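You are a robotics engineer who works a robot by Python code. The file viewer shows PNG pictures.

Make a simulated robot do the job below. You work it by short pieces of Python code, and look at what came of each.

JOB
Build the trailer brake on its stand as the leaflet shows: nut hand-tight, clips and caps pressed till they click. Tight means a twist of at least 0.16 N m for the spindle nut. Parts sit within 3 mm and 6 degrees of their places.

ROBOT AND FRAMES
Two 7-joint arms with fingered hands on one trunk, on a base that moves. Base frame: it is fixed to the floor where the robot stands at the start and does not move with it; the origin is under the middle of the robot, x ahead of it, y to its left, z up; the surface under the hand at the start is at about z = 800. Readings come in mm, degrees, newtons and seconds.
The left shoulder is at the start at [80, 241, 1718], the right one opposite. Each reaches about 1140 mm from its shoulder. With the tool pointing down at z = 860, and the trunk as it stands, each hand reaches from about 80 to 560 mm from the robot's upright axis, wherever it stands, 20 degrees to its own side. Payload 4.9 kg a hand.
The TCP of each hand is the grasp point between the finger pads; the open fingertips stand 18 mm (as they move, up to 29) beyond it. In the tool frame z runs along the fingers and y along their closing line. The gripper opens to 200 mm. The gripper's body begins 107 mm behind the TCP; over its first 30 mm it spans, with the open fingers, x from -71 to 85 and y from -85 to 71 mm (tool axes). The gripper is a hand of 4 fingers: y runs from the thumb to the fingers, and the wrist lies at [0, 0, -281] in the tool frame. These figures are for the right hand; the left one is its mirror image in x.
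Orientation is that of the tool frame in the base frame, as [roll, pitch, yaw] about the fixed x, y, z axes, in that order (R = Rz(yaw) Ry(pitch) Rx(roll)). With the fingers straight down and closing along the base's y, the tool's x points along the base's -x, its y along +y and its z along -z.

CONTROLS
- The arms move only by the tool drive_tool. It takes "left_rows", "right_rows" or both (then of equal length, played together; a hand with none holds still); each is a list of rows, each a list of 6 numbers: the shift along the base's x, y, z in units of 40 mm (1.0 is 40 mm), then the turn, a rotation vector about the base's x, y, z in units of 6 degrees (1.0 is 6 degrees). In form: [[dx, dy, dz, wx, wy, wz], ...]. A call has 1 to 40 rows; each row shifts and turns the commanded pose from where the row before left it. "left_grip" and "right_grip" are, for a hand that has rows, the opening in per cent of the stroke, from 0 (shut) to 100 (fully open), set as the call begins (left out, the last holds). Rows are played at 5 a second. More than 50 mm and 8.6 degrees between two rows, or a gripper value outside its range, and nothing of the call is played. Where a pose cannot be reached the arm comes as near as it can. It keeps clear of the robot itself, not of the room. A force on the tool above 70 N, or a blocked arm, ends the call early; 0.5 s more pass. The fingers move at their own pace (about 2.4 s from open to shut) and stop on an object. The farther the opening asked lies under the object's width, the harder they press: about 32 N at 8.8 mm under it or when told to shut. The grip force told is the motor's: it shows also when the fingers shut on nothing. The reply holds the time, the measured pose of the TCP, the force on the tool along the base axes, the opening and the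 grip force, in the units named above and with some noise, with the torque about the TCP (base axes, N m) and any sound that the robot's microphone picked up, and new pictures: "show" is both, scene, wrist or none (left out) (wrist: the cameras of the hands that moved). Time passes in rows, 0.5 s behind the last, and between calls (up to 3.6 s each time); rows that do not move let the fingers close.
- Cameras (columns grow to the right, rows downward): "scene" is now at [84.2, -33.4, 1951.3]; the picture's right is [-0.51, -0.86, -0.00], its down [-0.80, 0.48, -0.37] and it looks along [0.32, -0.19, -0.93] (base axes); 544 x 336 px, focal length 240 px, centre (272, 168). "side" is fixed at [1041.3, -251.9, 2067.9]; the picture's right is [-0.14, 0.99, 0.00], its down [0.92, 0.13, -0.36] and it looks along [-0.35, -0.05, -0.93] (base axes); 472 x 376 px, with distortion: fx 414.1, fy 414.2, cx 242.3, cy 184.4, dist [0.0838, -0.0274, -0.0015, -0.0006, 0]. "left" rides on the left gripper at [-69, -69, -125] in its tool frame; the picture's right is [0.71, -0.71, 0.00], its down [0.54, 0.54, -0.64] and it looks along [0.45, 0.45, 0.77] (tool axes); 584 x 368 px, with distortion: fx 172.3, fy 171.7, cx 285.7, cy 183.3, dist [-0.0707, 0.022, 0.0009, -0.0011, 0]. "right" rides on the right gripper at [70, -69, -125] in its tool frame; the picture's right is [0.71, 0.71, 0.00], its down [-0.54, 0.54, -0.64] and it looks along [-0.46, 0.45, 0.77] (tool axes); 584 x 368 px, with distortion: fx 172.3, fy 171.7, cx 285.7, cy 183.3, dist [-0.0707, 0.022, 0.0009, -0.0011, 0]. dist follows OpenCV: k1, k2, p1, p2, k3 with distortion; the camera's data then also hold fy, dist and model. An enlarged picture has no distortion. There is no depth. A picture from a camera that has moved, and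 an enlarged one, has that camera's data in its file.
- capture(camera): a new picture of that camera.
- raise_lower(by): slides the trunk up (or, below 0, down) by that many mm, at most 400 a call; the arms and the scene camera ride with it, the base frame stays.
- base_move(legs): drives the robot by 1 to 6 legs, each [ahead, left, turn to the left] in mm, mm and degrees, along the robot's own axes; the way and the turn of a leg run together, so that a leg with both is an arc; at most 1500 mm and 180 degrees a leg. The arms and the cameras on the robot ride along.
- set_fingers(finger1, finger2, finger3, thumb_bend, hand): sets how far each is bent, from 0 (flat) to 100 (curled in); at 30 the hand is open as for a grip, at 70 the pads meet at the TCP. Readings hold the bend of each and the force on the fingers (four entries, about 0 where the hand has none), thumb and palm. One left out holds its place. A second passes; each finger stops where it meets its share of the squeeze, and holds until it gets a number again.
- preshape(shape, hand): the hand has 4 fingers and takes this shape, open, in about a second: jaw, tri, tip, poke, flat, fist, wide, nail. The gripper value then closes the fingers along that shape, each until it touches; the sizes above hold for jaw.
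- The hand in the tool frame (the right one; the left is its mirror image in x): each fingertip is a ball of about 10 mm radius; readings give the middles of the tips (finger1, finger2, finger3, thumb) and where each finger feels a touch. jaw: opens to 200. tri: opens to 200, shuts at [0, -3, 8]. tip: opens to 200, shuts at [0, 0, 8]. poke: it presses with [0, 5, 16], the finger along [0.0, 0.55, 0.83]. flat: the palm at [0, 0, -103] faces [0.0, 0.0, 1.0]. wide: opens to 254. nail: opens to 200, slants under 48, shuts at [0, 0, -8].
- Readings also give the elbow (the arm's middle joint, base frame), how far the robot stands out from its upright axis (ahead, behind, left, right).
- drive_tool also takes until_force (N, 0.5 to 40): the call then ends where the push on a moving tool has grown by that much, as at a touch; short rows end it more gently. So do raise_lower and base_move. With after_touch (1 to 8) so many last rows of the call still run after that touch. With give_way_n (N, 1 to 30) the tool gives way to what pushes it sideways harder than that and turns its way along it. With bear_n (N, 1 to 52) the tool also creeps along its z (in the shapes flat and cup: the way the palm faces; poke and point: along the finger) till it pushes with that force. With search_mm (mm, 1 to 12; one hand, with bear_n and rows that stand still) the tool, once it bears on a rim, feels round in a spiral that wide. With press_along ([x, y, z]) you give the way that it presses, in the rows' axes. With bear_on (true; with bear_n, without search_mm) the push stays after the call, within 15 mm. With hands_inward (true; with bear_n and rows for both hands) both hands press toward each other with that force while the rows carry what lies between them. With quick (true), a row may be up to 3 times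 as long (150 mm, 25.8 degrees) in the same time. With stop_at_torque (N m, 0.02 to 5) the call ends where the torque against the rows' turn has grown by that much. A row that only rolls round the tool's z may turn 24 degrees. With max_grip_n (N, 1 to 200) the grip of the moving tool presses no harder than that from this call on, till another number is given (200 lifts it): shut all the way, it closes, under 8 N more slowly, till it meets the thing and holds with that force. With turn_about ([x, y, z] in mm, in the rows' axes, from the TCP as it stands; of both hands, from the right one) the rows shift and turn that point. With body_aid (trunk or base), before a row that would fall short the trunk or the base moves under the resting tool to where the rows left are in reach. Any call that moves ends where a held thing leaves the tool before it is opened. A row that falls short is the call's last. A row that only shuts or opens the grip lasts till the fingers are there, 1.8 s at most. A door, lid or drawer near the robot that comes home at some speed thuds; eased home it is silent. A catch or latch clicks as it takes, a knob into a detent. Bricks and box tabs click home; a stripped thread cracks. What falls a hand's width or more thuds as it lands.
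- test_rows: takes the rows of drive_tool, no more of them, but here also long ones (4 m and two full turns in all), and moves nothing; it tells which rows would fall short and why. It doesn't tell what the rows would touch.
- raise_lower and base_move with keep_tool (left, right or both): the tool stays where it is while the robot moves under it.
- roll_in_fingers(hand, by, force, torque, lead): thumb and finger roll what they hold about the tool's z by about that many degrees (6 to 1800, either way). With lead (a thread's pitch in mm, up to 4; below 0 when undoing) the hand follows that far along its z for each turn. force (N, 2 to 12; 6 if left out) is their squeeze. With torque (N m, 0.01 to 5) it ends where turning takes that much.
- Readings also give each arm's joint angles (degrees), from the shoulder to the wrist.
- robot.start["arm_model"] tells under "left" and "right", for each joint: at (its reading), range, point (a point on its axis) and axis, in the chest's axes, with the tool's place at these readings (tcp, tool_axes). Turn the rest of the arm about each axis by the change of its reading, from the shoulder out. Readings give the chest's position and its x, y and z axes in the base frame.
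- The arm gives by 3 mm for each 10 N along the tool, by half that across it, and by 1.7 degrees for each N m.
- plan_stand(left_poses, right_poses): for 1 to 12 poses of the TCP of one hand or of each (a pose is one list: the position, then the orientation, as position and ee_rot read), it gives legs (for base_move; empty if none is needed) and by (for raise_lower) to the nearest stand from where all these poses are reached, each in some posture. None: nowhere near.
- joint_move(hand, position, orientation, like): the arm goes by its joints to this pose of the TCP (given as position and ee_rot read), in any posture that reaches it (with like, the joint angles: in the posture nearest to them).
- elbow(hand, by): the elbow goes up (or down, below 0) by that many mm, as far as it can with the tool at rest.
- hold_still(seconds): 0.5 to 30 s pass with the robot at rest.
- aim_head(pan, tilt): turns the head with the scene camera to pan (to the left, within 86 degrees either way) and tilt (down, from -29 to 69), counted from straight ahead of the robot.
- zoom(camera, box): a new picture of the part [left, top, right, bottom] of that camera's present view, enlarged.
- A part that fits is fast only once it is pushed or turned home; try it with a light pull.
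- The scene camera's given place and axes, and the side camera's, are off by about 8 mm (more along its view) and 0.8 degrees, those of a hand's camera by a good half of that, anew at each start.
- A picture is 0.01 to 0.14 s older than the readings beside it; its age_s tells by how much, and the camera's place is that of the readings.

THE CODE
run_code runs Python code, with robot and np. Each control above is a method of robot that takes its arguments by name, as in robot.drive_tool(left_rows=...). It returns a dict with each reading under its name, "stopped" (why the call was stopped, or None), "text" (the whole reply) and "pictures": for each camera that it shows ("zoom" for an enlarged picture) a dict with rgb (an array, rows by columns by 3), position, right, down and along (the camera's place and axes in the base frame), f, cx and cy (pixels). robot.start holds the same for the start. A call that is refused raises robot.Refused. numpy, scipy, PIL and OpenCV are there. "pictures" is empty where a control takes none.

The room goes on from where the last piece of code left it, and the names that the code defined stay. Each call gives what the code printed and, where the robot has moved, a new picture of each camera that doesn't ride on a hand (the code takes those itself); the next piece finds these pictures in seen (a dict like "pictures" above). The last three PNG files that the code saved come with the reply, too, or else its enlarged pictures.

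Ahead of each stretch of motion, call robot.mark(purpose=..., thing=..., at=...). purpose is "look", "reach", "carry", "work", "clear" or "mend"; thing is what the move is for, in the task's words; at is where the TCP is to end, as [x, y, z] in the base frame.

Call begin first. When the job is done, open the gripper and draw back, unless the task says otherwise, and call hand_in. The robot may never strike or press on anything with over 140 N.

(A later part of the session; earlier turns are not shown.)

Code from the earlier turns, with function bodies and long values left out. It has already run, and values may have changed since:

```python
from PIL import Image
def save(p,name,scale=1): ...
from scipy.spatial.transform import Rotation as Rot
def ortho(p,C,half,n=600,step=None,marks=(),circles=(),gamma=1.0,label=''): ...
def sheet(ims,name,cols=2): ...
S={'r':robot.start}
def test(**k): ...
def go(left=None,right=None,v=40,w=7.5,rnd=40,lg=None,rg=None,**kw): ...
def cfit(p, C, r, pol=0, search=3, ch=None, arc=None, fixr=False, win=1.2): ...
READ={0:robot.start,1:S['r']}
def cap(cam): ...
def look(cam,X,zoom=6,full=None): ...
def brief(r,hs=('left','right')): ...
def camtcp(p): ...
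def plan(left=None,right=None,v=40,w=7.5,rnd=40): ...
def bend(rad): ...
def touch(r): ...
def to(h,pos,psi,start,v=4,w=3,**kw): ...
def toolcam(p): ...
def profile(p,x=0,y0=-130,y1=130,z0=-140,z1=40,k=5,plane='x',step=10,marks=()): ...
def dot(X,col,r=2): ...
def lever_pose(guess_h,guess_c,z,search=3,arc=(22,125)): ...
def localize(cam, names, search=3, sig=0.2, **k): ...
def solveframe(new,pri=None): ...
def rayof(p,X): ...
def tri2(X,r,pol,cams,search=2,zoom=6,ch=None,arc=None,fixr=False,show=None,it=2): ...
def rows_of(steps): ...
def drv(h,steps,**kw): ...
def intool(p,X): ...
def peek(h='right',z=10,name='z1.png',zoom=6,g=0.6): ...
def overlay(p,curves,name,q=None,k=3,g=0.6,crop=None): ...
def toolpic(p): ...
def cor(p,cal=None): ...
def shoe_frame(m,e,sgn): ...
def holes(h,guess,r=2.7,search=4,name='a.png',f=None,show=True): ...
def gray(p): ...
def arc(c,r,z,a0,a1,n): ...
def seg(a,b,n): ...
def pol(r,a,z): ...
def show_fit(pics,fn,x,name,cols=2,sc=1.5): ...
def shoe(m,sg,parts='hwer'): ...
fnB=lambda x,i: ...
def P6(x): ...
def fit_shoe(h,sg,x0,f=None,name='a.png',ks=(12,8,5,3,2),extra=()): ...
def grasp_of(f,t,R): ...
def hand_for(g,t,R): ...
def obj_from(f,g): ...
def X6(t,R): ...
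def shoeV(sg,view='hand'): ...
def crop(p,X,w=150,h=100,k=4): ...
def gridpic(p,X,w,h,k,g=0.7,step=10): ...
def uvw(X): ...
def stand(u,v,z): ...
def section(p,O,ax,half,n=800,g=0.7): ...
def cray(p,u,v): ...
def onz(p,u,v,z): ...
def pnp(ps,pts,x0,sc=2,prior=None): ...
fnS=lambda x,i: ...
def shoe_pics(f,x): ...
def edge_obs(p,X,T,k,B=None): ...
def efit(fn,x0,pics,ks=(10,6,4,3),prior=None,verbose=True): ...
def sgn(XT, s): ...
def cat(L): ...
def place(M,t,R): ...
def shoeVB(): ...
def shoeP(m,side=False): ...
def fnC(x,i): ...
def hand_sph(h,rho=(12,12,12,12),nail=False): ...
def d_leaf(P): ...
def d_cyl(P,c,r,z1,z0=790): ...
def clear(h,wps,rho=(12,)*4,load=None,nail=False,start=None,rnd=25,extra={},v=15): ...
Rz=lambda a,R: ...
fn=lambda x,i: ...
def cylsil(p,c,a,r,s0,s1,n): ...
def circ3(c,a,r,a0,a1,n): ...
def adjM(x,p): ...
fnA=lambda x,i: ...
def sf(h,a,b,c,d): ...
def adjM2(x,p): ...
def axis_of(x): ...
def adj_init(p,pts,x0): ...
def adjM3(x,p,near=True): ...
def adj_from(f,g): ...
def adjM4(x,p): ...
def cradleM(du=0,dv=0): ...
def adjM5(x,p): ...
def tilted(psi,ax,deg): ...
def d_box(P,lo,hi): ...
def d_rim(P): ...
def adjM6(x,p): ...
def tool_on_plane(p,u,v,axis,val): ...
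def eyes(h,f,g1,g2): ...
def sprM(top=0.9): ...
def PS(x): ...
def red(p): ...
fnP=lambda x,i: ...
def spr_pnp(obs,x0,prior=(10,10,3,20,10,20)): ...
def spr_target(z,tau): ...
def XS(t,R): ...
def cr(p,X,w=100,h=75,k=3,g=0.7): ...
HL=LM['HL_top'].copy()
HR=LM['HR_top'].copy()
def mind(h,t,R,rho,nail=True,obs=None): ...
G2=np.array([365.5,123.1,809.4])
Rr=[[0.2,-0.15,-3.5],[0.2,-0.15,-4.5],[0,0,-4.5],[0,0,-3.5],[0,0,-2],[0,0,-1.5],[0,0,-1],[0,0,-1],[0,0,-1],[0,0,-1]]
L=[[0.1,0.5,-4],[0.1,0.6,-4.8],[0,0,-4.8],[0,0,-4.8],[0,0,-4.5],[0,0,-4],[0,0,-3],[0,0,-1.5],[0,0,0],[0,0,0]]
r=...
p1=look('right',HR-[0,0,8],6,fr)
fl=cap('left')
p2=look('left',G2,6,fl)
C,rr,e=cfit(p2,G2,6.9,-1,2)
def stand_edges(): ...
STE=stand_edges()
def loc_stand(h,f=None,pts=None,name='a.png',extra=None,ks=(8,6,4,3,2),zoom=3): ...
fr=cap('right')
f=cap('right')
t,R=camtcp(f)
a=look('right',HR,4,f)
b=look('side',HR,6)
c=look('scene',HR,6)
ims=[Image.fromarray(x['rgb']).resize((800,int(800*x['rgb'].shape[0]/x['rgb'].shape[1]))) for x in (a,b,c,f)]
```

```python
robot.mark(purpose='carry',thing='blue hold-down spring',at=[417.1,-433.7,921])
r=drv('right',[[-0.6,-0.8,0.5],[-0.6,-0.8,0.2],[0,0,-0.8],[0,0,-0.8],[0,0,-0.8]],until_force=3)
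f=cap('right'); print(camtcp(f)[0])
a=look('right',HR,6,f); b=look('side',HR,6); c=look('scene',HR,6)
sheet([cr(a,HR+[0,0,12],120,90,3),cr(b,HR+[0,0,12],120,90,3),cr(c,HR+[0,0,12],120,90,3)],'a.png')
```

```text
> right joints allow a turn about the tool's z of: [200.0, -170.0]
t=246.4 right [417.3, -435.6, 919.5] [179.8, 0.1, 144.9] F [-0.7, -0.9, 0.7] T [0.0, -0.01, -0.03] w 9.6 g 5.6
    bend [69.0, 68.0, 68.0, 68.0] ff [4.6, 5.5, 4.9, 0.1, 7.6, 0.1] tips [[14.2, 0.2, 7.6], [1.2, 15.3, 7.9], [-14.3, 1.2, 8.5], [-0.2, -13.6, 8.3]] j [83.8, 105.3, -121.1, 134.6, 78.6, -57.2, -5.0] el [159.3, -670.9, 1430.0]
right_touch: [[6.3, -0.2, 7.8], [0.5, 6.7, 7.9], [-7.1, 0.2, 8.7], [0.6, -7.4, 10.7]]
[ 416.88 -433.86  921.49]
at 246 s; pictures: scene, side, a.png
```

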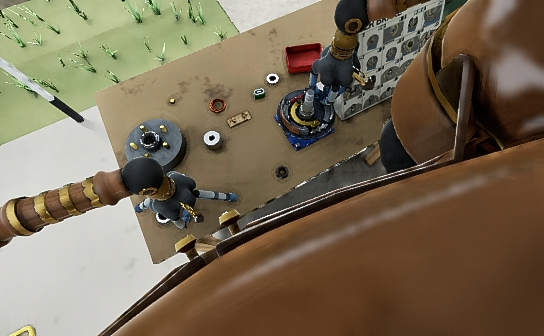

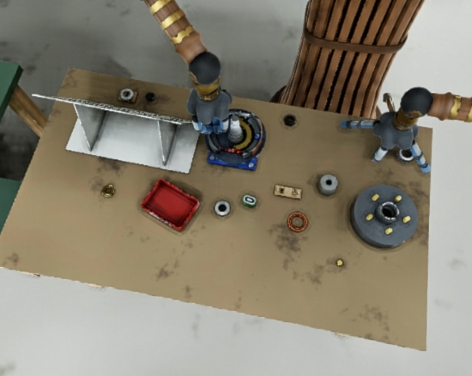

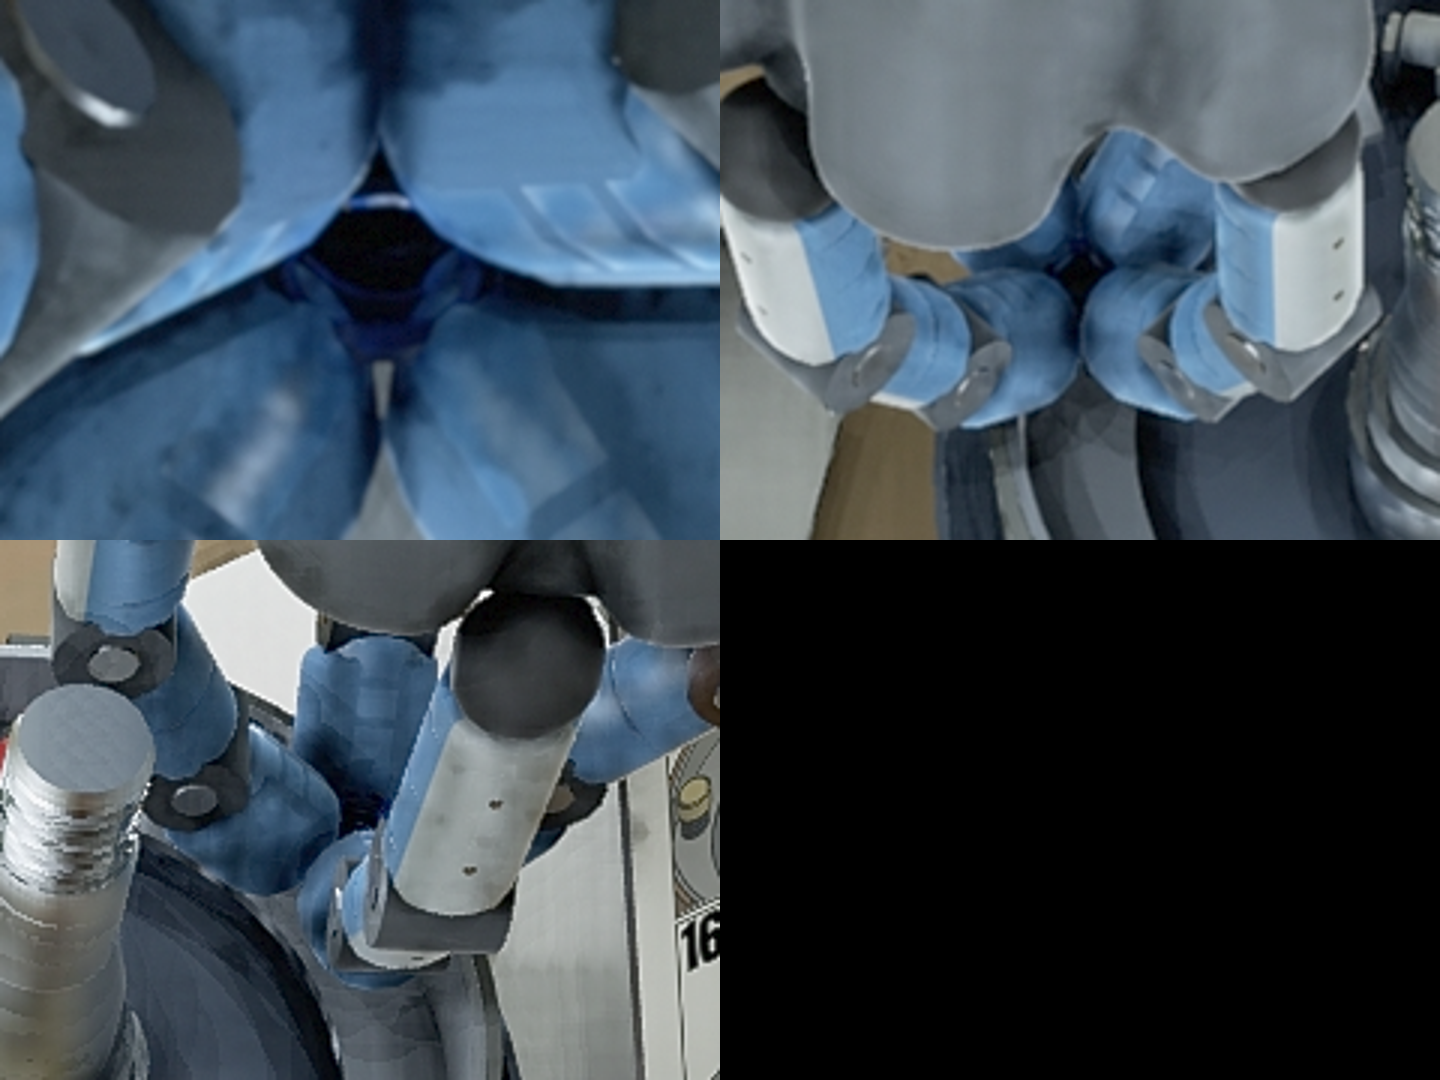

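```python
r=drv('right',[[0,0,-0.5],[0,0,-0.5],[0,0,-0.5]],until_force=2)
print(r['stopped'])
f=cap('right'); print(camtcp(f)[0])
t_,R_=loc_stand('right',f,[HR+[-50,20,-10],HR+[40,10,-10]],name='b.png')
```

```text
STOPPED: stopped in row 3 (right hand): the force on the tool changed by as much as was asked; the commanded pose now lies on the row's line, as far along as the tool got
  > right joints allow a turn about the tool's z of: [200.0, -170.0]
  > stopped in row 3 (right hand): the force on the tool changed by as much as was asked; the commanded pose now lies on the row's line, as far along as the tool got
t=247.6 right [417.4, -435.5, 919.7] [179.8, 0.1, 144.9] F [0.8, -0.9, 0.0] T [-0.01, -0.01, 0.01] w 9.6 g 6.5
    bend [69.0, 68.0, 68.0, 68.0] ff [4.5, 5.4, 5.0, 0.1, 5.5, 0.0] tips [[14.2, 0.2, 7.6], [1.2, 15.3, 7.9], [-14.3, 1.2, 8.5], [-0.2, -13.6, 8.3]] j [83.9, 105.3, -121.1, 134.7, 78.7, -57.3, -5.0] el [159.3, -670.9, 1430.0]
right_touch: [[6.4, 0.3, 7.7], [0.1, 7.7, 8.2], [-7.7, 0.1, 7.7], [0.7, -6.3, 7.9]]
stopped in row 3 (right hand): the force on the tool changed by as much as was asked; the commanded pose now lies on the row's line, as far along as the tool got
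[ 416.89 -433.83  921.61]
efit [ 0.04  1.09 -0.25] med px 0.33 n 244
hand true [ 416.85 -434.92  921.86]
at 248 s; pictures: scene, side, b.png
```

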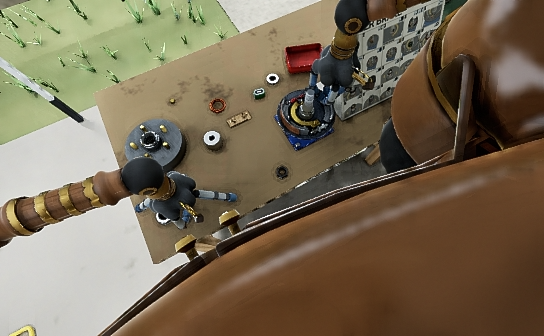

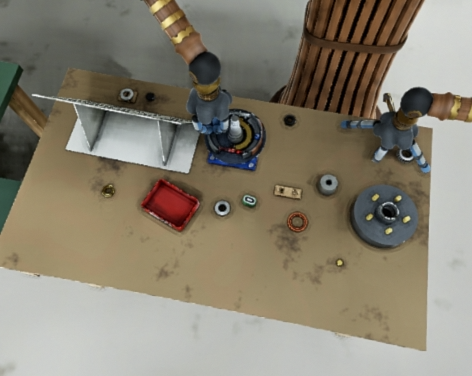

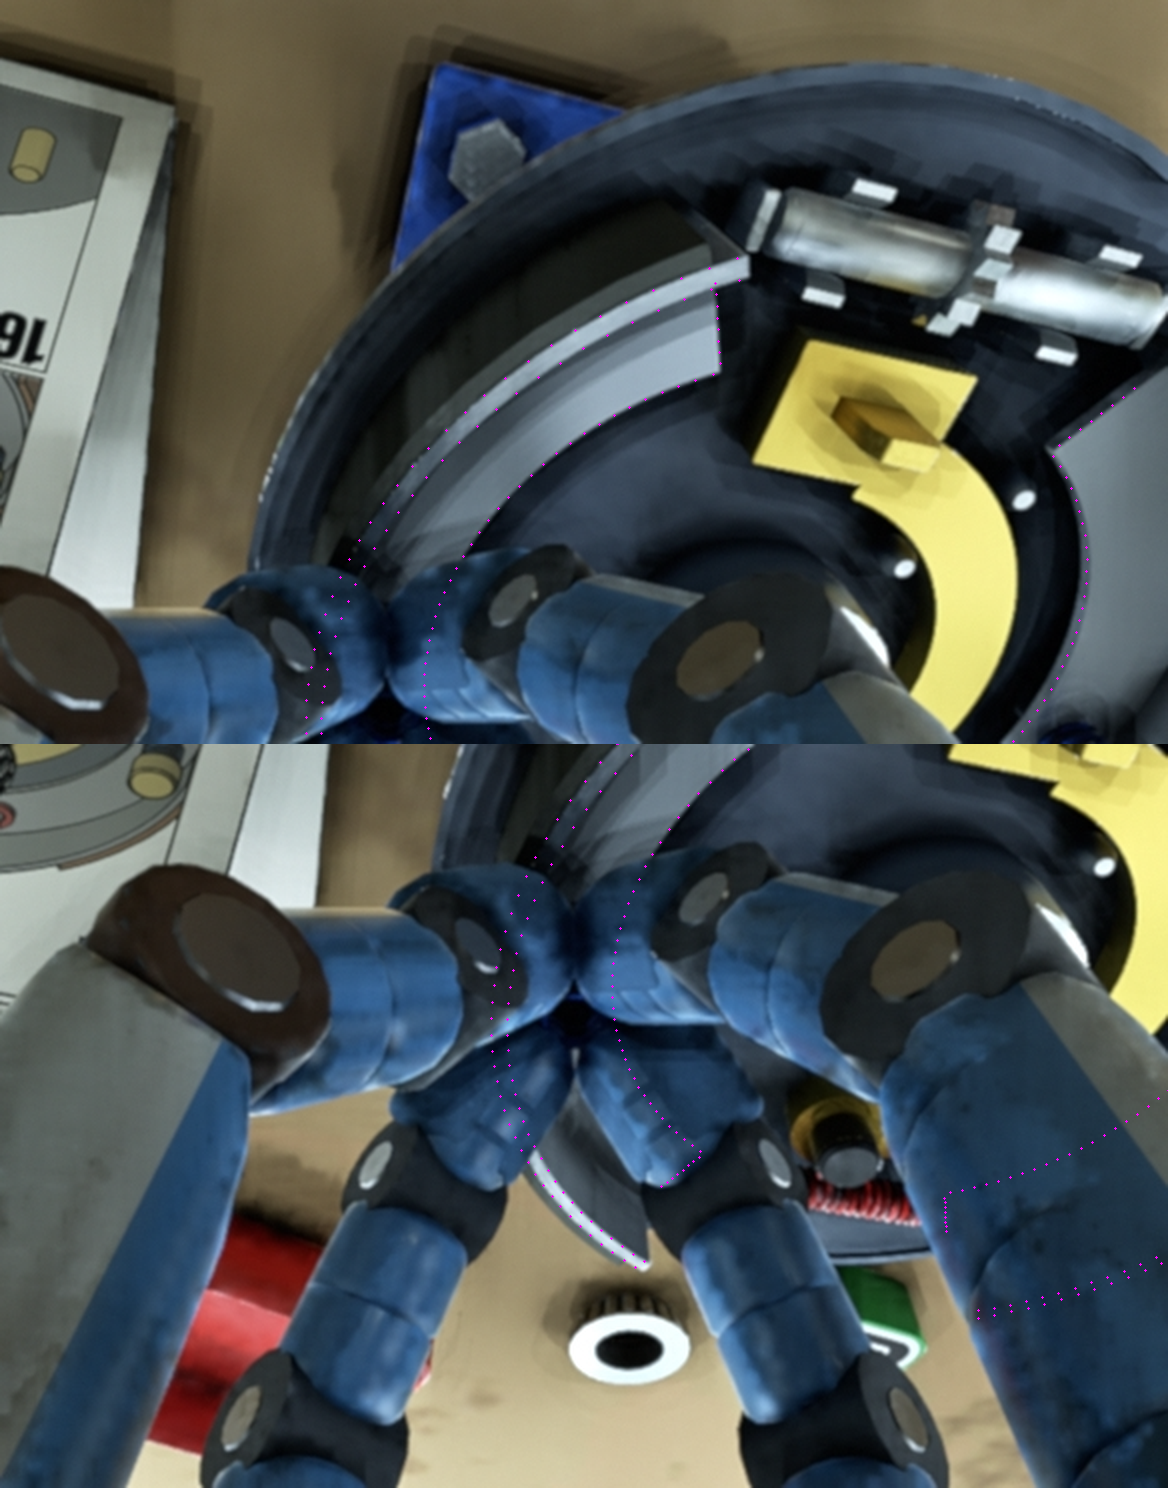

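```python
r=drv('right',[[0.1,0.6,-0.7],[0,0,-0.7],[0,0,0],[0,0,0],[0,0,0]])
print(r['text'][-600:])
f=cap('right'); print(camtcp(f)[0])
```

```text
> right joints allow a turn about the tool's z of: [200.0, -170.0]
t=248.7 right [418.0, -434.3, 920.3] [179.9, 0.1, 144.9] F [-0.6, -0.7, 1.7] T [-0.01, 0.0, 0.03] w 10.6 g 6.3
    bend [69.0, 68.0, 69.0, 68.0] ff [4.6, 5.8, 6.1, 0.1, 8.0, 0.0] tips [[14.2, 0.2, 7.6], [0.2, 13.8, 8.5], [-13.8, -0.1, 7.3], [0.5, -12.9, 8.1]] j [83.7, 105.1, -121.1, 134.6, 78.5, -57.4, -4.8] el [161.7, -673.0, 1428.0]
right_touch: [[6.1, 0.0, 8.2], [0.1, 6.9, 8.2], [-6.3, -0.4, 7.4], [-0.1, -8.4, 9.3]]
[14.2, 0.2, 7.6], [0.2, 13.8, 8.5], [-13.8, -0.1, 7.3], [0.5, -12.9, 8.1]]
right_touch: [[6.1, 0.0, 8.2], [0.1, 6.9, 8.2], [-6.3, -0.4, 7.4], [-0.1, -8.4, 9.3]]
right_joint angles: [83.7, 105.1, -121.1, 134.6, 78.5, -57.4, -4.8]
right_elbow: [161.7, -673.0, 1428.0]
right joints allow a turn about the tool's z of: [200.0, -170.0]
trunk travel left (down, up): [-352.0, 488.0]
robot x, y, heading: [-6.7, -1.0, 0.3]
stands out: [488.0, 300.0, 613.0, 762.0]
chest position: [2.4, -0.6, 1335.4]
chest axes: [[1.0, 0.0, -0.0014], [0.0, 1.0, 0.0005], [0.0014, -0.0005, 1.0]]
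head pan, tilt: [-30.8, 68.3]
[ 417.38 -434.54  921.54]
at 249 s; pictures: scene, side
```

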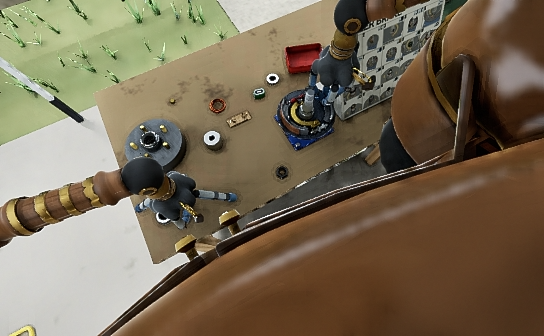

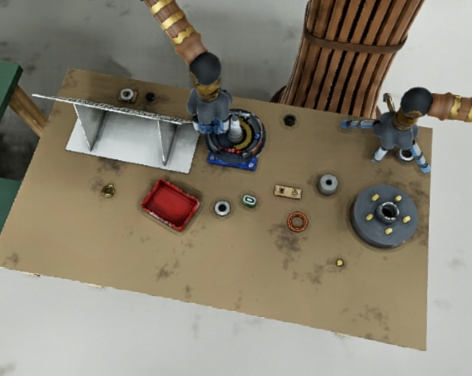

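```python
robot.mark(purpose='clear',thing='blue hold-down spring',at=[417.4,-434.5,921.5])
r=drv('right',[[0,0,0]],right_grip=9,max_grip_n=200)
f=cap('right'); print(camtcp(f)[0])
a=look('right',HR,6,f); b=look('side',HR,6); c=look('scene',HR,6)
sheet([cr(a,HR+[0,0,4],120,90,3),cr(b,HR+[0,0,4],120,90,3),cr(c,HR+[0,0,4],120,90,3)],'a.png')
```

```text
> right joints allow a turn about the tool's z of: [200.0, -170.0]
t=250.0 right [418.0, -434.3, 919.9] [179.8, 0.1, 144.9] F [-1.0, 0.2, 0.3] T [-0.01, 0.03, 0.02] w 19.1 g 0.1
    bend [67.0, 67.0, 67.0, 66.0] ff [0.0, 0.1, 0.2, 0.1, 0.8, 0.1] tips [[17.0, -0.1, 8.3], [0.3, 17.4, 7.5], [-18.1, 0.0, 7.1], [0.8, -16.6, 7.2]] j [83.7, 105.1, -121.1, 134.6, 78.5, -57.3, -4.8] el [161.7, -673.0, 1428.0]
right_touch: [-, -, -, [2.7, -17.7, 17.8]]
[ 417.3  -434.48  921.17]
at 250 s; pictures: scene, side, a.png
```

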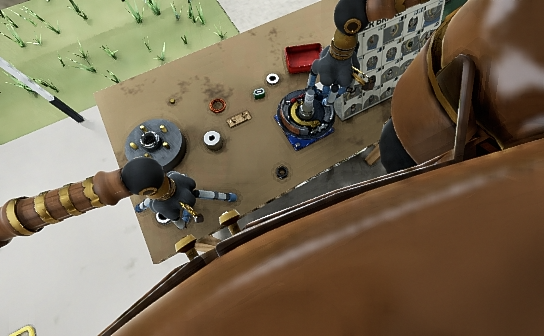

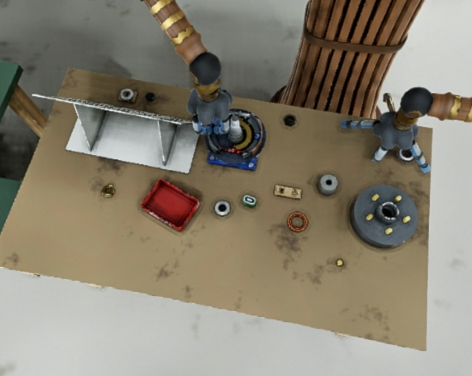

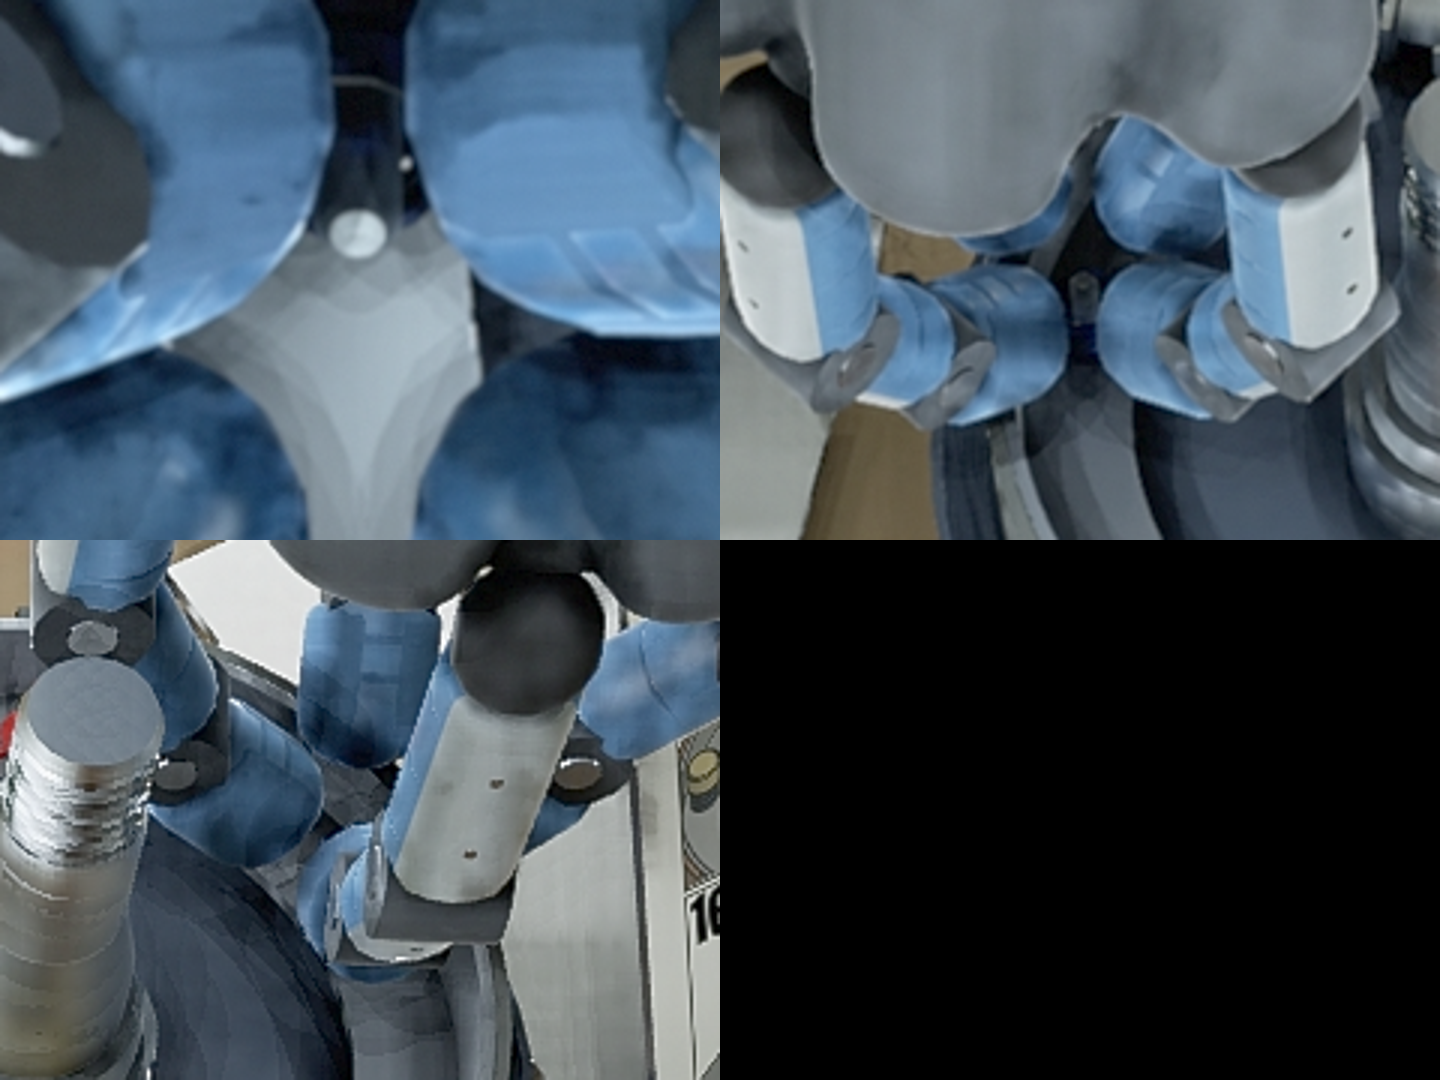

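```python
f=cap('left'); t,R=camtcp(f); print('left',t)
a=look('left',[365.5,123.1,805],6,f)
sheet([cr(a,[365.5,123.1,805],120,90,4),ortho(a,np.array([365.5,123.1,809.7]),16,700,circles=[(np.array([365.5,123.1,809.7]),8)])],'a.png')
print(robot.plan_stand(left_poses=[[650.5,-369.1,820,180,0,65]])['text'])
print(robot.plan_stand(left_poses=[[615,-287,830,180,0,65]])['text'])
test(right=[([417.3,-434.5,1010],145),([330,-560,1030],140),([300,-740,960],120)])
```

```text
left [365.   123.8  811.66]
legs: [[150.0, -150.0, 0.0]]
by: 0.0
legs: [[75.0, -75.0, 0.0]]
by: 0.0
13 rows: every row is in reach
right fingertips at the last pose, as now bent (base frame): [[291.0, -727.0, 951.0], [315.0, -733.0, 952.0], [309.0, -757.0, 952.0], [285.0, -750.0, 952.0]]
at 250 s; pictures: scene, side, a.png
```

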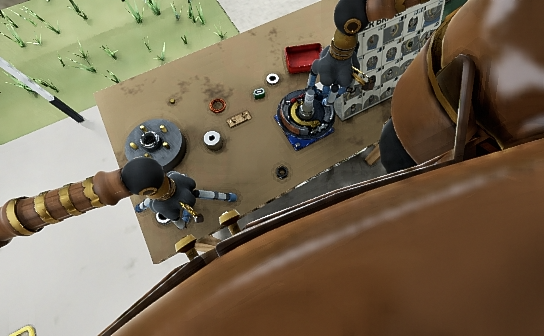

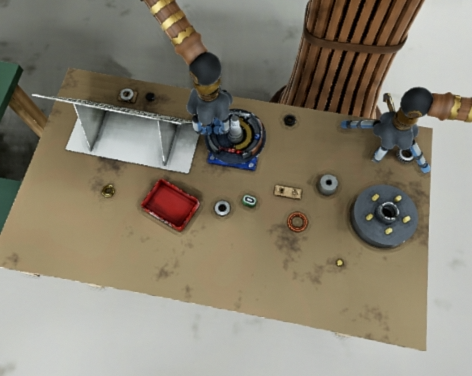

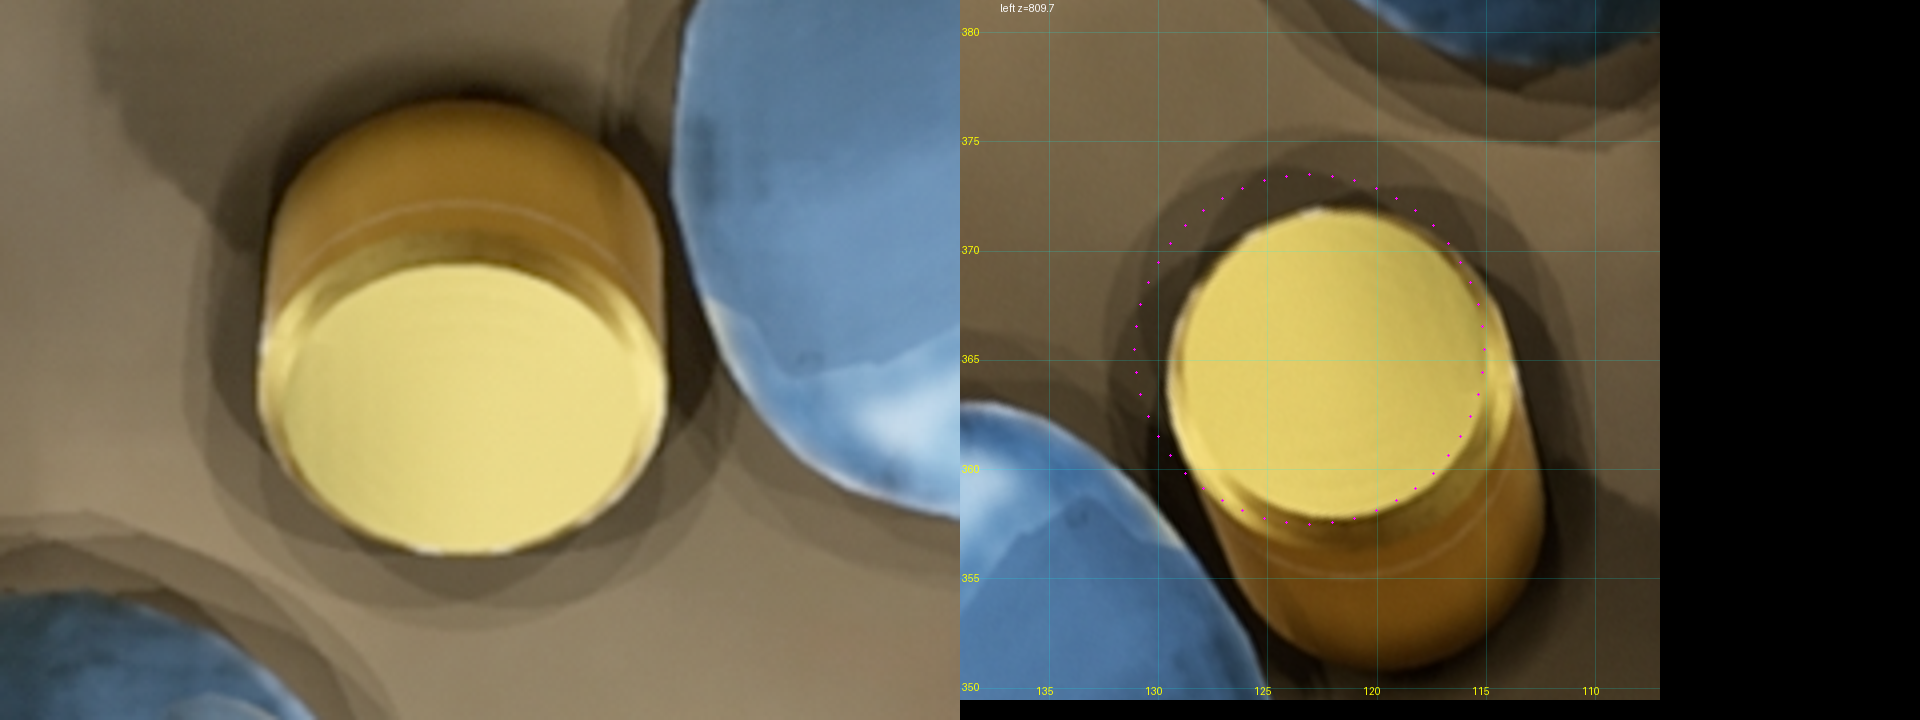

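```python
Mg=np.array([615,-287,820.])
a=look('side',Mg,6); b=look('scene',Mg,6)
sheet([cr(a,Mg,100,75,4),cr(b,Mg,100,75,4),ortho(a,np.array([615,-287,828.]),40,700),ortho(b,np.array([615,-287,828.]),40,700)],'a.png')
print(robot.plan_stand(left_poses=[[417.5,-434.2,903,180,0,65]])['text'])
test(left=[([365,124,1010],65),([420,-290,1010],65),([417.5,-434,1010],65),([417.5,-434,903],65)])
```

```text
legs: [[75.0, -75.0, 0.0]]
by: 0.0
24 rows: left hand would fall short: row 5, 6, 19, 20, 21, 22 (row 5: joint 4 at its end (1 is at the shoulder); short by 10.0 mm and 0.0 degrees; no clear posture reaches the last pose from here; it does with the base 100.0 mm ahead and 0.0 to the left; it does with the tool turned by [-13.0, -27.0, 0.0] degrees about the base axes; with body_aid the robot looks for a place from which the rows are in reach)
left fingertips at the last pose, as now bent (base frame): [[355.0, -567.0, 917.0], [437.0, -443.0, 911.0], [479.0, -301.0, 916.0], [397.0, -424.0, 911.0]]
at 250 s; pictures: scene, side, a.png
```

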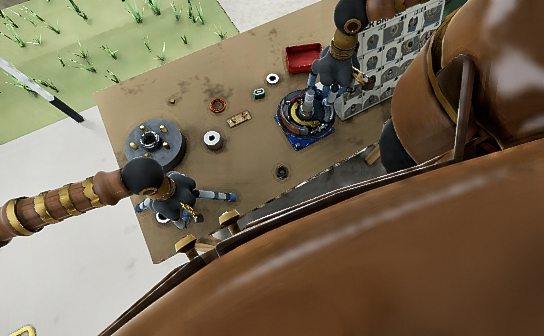

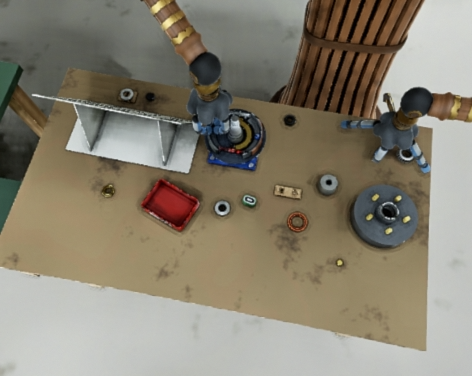

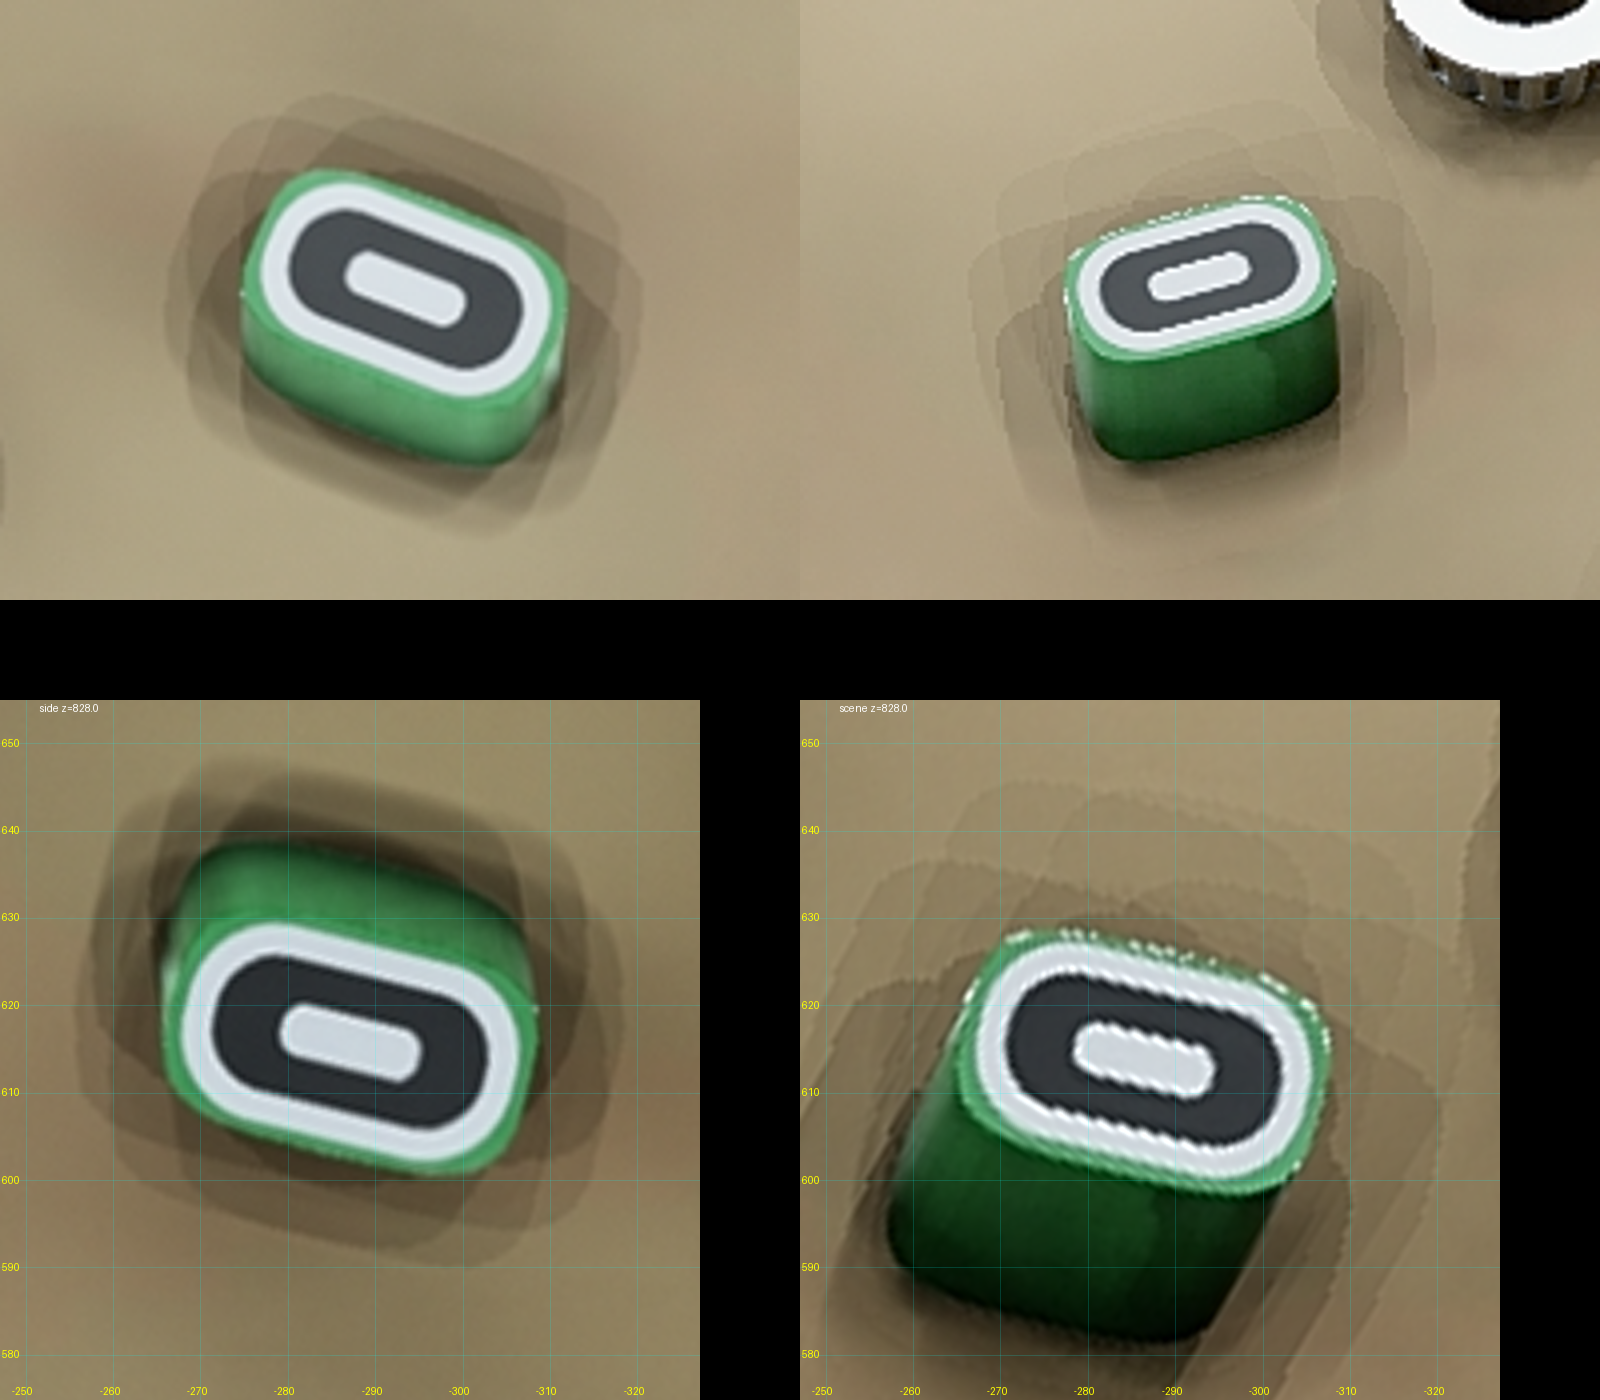

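```python
test(left=[([365,124,900],65),([420,-150,1000],65),([420,-290,1010],65),([417.5,-434,1010],65),([417.5,-434,903],65)])
test(left=[([365,124,900],65),([420,-150,1000],65),([423,-290,1010],65),([423,-290,903],65)])
for h,P in (('right',[767.5,11,801.5,180,0,65]),('right',[767.5,11,801.5,180,0,155]),('right',[417.5,-434,903,180,0,65]),('left',[423,-290,903,180,0,65]),('left',[420,-362,1000,180,0,65]),('left',[420,-362,900,180,0,65]),('left',[767.5,11,801.5,180,0,65]),('right',[606,130,870,180,0,120]),('right',[658,-128,810,180,0,120]),('right',[378,195,820,180,0,120]),('right',[365,124,802,180,0,120])):
    print(h,P,robot.plan_stand(**{h+'_poses':[P]})['text'].replace('\n',' '))
print(robot.start['arm_model']['left'])
```

```text
21 rows: left hand would fall short: row 16, 17, 18 (row 16: the arm would meet the other arm; short by 41.0 mm and 0.0 degrees; no clear posture reaches the last pose from here; it does with the base 100.0 mm ahead and 0.0 to the left; it does with the tool turned by [-13.0, -27.0, 0.0] degrees about the base axes; with body_aid the robot looks for a place from which the rows are in reach)
left fingertips at the last pose, as now bent (base frame): [[355.0, -567.0, 917.0], [437.0, -443.0, 911.0], [479.0, -302.0, 916.0], [396.0, -424.0, 911.0]]
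18 rows: every row is in reach
left fingertips at the last pose, as now bent (base frame): [[361.0, -423.0, 917.0], [442.0, -299.0, 911.0], [484.0, -157.0, 916.0], [402.0, -280.0, 911.0]]
right [767.5, 11, 801.5, 180, 0, 65] legs: [[0.0, 0.0, 15.0]] by: -100.0
right [767.5, 11, 801.5, 180, 0, 155] legs: [[0.0, 0.0, 15.0]] by: -100.0
right [417.5, -434, 903, 180, 0, 65] legs: [] by: 0.0
left [423, -290, 903, 180, 0, 65] legs: [] by: 0.0
left [420, -362, 1000, 180, 0, 65] legs: [[0.0, -75.0, 0.0]] by: 0.0
left [420, -362, 900, 180, 0, 65] legs: [[0.0, -75.0, 0.0]] by: 0.0
left [767.5, 11, 801.5, 180, 0, 65] legs: [[75.0, -75.0, 0.0]] by: 0.0
right [606, 130, 870, 180, 0, 120] legs: [] by: 0.0
right [658, -128, 810, 180, 0, 120] legs: [] by: 0.0
right [378, 195, 820, 180, 0, 120] legs: [[-75.0, 75.0, 0.0]] by: 0.0
right [365, 124, 802, 180, 0, 120] legs: [[0.0, 0.0, 15.0]] by: 0.0
{'at': [-35.64, 22.09, 2.77, 92.51, -1.14, -114.56, 122.6], 'range': [[-107.0, 107.0], [-66.0, 124.0], [-147.0, 147.0], [2.0, 147.0], [-164.0, 164.0], [-115.0, 115.0], [-172.0, 172.0]], 'point': [[77.9, 243.3, 109.1], [78.0, 243.1, -1.2], [119.1, 213.6, -125.5], [247.5, 123.9, -399.7], [362.7, 49.2, -382.2], [577.6, -88.1, -265.0], [577.7, -88.2, -335.0]], 'axis': [[-0.0012, 0.0013, 1.0], [-0.5827, -0.8127, 0.0003], [-0.3068, 0.2204, 0.9259], [-0.5457, -0.8378, 0.0186], [-0.7656, 0.4894, -0.4175], [-0.5388, -0.8424, 0.0006], [-0.0014, 0.0016, 1.0]], 'slides': [False, False, False, False, False, False, False], 'tcp': [578.0, -88.6, -545.7], 'tool_axes': [[-1.0, 0.0, -0.0014], [0.0, 1.0, -0.0016], [0.0014, -0.0016, -1.0]]}
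at 250 s; pictures: scene, side
```

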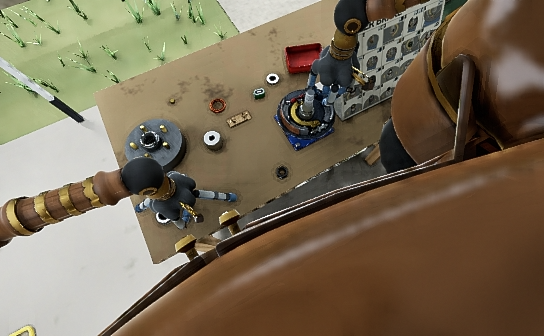

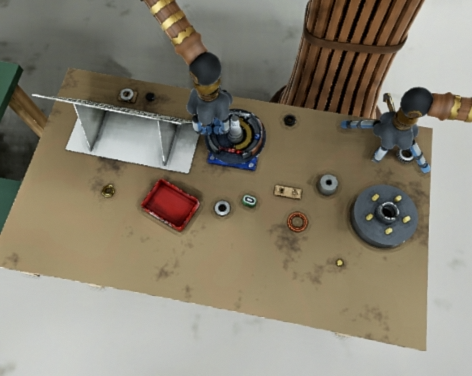

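```python
def tst(L,Rr,n=(8,12)):
    # right goes first, then left
    a=plan(right=Rr,v=45); b=plan(left=L,v=45,w=8)
    rr=a['right_rows']; ll=b['left_rows']
    k=max(0,40-len(ll)); k=min(k,len(rr))
    N=max(len(rr),k+len(ll))
    A=rr+[[0]*6]*(N-len(rr)); B=[[0]*6]*k+ll+[[0]*6]*(N-k-len(ll))
    print(N,robot.test_rows(left_rows=B,right_rows=A)['text'].split('\n')[0])
RP=[([417.3,-434.5,1010],145),([520,-380,1010],135),([690,-430,960],122)]
tst([([365,124,900],65),([420,-150,1000],65),([420,-290,1010],65),([417.5,-434,1010],65),([417.5,-434,903],65)],RP)
tst([([365,124,950],65),([600,-50,950],65),([767.5,11,880],65),([767.5,11,801],65)],RP)
tst([([365,124,900],65),([420,-150,1000],65),([420,-362,1100],65),([420,-362,900],65)],RP)
tst([([365,124,900],65),([500,-150,950],65),([615,-287,900],32),([615,-287,830],32)],[([417.3,-434.5,1010],145),([330,-560,1030],140),([300,-740,960],120)])
tst([([365,124,900],65),([500,-150,950],65),([650,-369,900],32),([650,-369,815],32)],[([417.3,-434.5,1010],145),([330,-560,1030],140),([300,-740,960],120)])
clear('right',RP,rho=(18,)*4)
```

```text
30 every row is in reach
29 every row is in reach
31 every row is in reach
29 every row is in reach
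31 every row is in reach
('hand', 'leaf') 14.8 tcp [ 418. -434.  921.] pt [-58.   0. -73.]
('hand', 'spindle') 12.7 tcp [ 418. -434.  921.] pt [  0.  58. -61.]
('hand', 'shoes') -0.3 tcp [ 418. -434.  921.] pt [  0. -18.   8.]
('hand', 'pins') 6.8 tcp [ 418. -434.  921.] pt [18.  0.  8.]
at 250 s; pictures: scene, side
```

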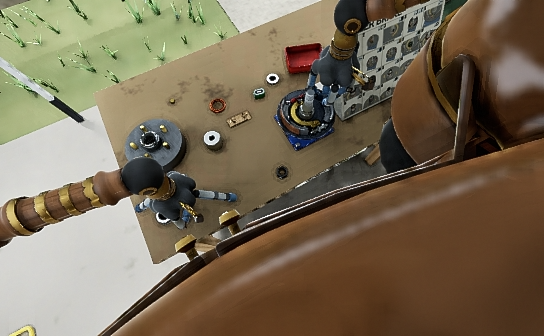

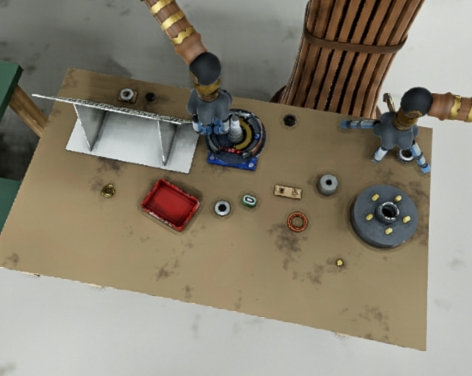

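```python
for k,r in READ.items():
    for h in('left','right'):
        tp=r.get(h+'_fingertips') or r.get(h+'_tips')
        if tp is None:
            continue
        if tp[1][2]<-3 and abs(tp[0][0])>100:
            tc=r.get(h+'_touch')
            if tc and any(isinstance(x,(list,tuple)) for x in tc):
                print(k,h,np.round(r[h+'_position'],1),'tips',tp[1],tp[3],'touch',tc)
print([k for k in S['r'].keys()])
```

```text
47 right [ 581.1 -373.4  802.4] tips [-0.5, 22.5, -7.3] [0.6, -22.2, -8.0] touch [None, [-0.4, 22.2, 1.3], None, None]
48 right [ 581.3 -373.7  802. ] tips [-0.2, 20.6, -8.6] [0.6, -22.2, -8.0] touch [None, [-0.4, 21.5, 0.6], None, [0.5, -21.4, 2.2]]
49 right [ 582.  -373.6  802.2] tips [0.1, 16.3, -7.7] [-0.3, -13.6, -8.2] touch [[136.3, 0.0, 2.5], [-0.7, 8.4, -7.4], [-135.0, -0.4, 2.9], [-2.2, -5.8, -7.6]]
50 right [ 581.5 -374.6  841.1] tips [0.1, 16.3, -7.7] [-0.3, -13.6, -8.2] touch [None, [-1.3, 8.5, -8.0], None, [-2.3, -5.5, -8.4]]
51 right [ 467.  -362.1  894.2] tips [0.1, 16.3, -7.7] [-0.3, -13.6, -8.2] touch [None, [-1.4, 7.6, -7.6], None, [-2.6, -5.3, -8.2]]
52 right [ 465.2 -362.8  885.4] tips [0.1, 16.3, -7.7] [-0.3, -13.6, -8.2] touch [None, [-0.8, 8.5, -7.3], None, [-2.4, -5.5, -8.3]]
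53 right [ 468.  -362.5  879.9] tips [0.1, 16.3, -7.7] [-0.8, -13.0, -7.8] touch [None, [-0.8, 8.9, -8.9], None, [-1.1, -5.1, -8.3]]
54 right [ 466.5 -362.9  881.6] tips [0.1, 16.3, -7.7] [-0.8, -13.0, -7.8] touch [None, [-0.8, 9.4, -6.9], [-123.2, -0.1, 10.6], [-1.0, -5.1, -6.9]]
95 left [ 798.1 -109.9  801.9] tips [0.3, 20.2, -7.8] [0.3, -19.7, -7.6] touch [None, [-0.4, 19.4, 0.6], None, [0.4, -19.8, 0.7]]
96 left [ 798.9 -109.2  800.6] tips [-0.3, 12.5, -9.2] [-0.8, -12.3, -8.2] touch [[-138.8, -0.4, 0.7], [0.3, 4.9, -5.9], [139.6, 0.6, 0.0], [-0.9, -4.4, -5.9]]
97 left [ 797.3 -110.   829. ] tips [0.2, 11.9, -10.2] [-0.5, -11.0, -8.6] touch [None, [1.8, 5.1, -3.2], None, [1.1, -4.7, -4.6]]
98 left [ 481.2 -380.8  904.5] tips [0.2, 11.9, -10.2] [-0.5, -11.0, -8.6] touch [None, [1.3, 4.4, -1.9], None, [0.8, -4.1, -2.9]]
99 left [ 480.1 -382.4  894.8] tips [0.2, 11.9, -10.2] [-0.5, -11.0, -8.6] touch [None, [1.6, 5.0, -1.8], None, [1.3, -3.7, -3.8]]
100 left [ 477.2 -379.9  885.3] tips [-0.1, 12.4, -9.0] [-0.5, -11.0, -8.6] touch [None, [2.9, 4.9, -3.1], None, [1.1, -4.0, -3.2]]
101 left [ 479.6 -380.4  885.3] tips [-0.6, 16.3, -8.6] [-0.2, -16.8, -8.9] touch [None, None, None, [7.2, -77.1, -42.0]]
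['stopped', 'text', 'time', 'left_position', 'left_ee_rot', 'left_ft_force', 'left_mean force', 'left_ft_torque', 'left_grip_width', 'left_gripper_force', 'left_shape', 'left_bend', 'left_finger forces', 'left_fingertips', 'left_joint angles', 'left_elbow', 'right_position', 'right_ee_rot', 'right_ft_force', 'right_mean force', 'right_ft_torque', 'right_grip_width', 'right_gripper_force', 'right_shape', 'right_bend', 'right_finger forces', 'right_fingertips', 'right_touch', 'right_joint angles', 'right_elbow', "right joints allow a turn about the tool's z of", 'trunk travel left (down, up)', 'robot x, y, heading', 'stands out', 'chest position', 'chest axes', 'head pan, tilt', 'pictures']
at 250 s; pictures: none, as the robot has not moved
```

```python
robot.mark(purpose='reach',thing='gold hold-down cap (left hand); right hand draws back toward the magnet',at=[365,122.1,804])
r=go(left=[([365.0,122.1,811],65),([365.0,122.1,804.0],65)],right=RP,v=40,rnd=25)
f=cap('left'); t,R=camtcp(f); print('left',t)
a=look('left',[365,122.1,805],6,f)
C,rr,e=cfit(a,[364.7,122,809.7],7.0,-1,search=2); print(C,rr,e, R.inv().apply(C-t))
b=look('side',HR,6); c=look('scene',HR,6)
sheet([cr(a,[365,122.1,805],120,90,3),cr(b,HR,120,90,3),cr(c,HR,120,90,3),cr(look('scene',HL,6),HL,120,90,3)],'a.png')
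```

```text
> left joints allow a turn about the tool's z of: [270.0, -130.0]
  > right joints allow a turn about the tool's z of: [190.0, -170.0]
t=252.9 left [363.7, 123.3, 804.7] [179.9, 0.2, 64.8] F [-0.2, 0.2, -0.4] T [0.01, 0.03, 0.03] w 25.8 g 0.0
    bend [0.0, 71.0, 0.0, 60.0] ff [0.1, 0.1, 0.0, 0.0, 0.0, 0.0] tips [[-147.4, 0.0, -14.1], [0.4, 21.9, -8.4], [146.5, 1.0, -12.4], [0.2, -23.1, -8.5]] j [48.7, 71.1, -124.8, 137.0, 51.4, -82.2, 71.9] el [380.1, 532.4, 1165.1]
t=252.9 right [690.8, -431.8, 958.2] [-179.8, 0.1, 122.2] F [0.4, -0.5, 0.5] T [0.01, -0.01, 0.01] w 18.8 g 0.1
    bend [67.0, 66.0, 66.0, 66.0] ff [0.0, 0.1, 0.0, 0.0, 0.1, 0.1] tips [[17.5, -1.0, 7.9], [0.3, 19.5, 8.2], [-19.3, 0.2, 7.9], [0.0, -19.1, 7.4]] j [59.1, 98.7, -111.0, 94.5, 97.4, -68.8, 0.2] el [343.7, -604.6, 1384.6]
left [365.3  121.7  804.94]
[367.04 122.3  809.7 ] 7.169020420932857 0.10877172550933951 [ 1.27  1.34 -4.76]
at 253 s; pictures: scene, side, a.png
```

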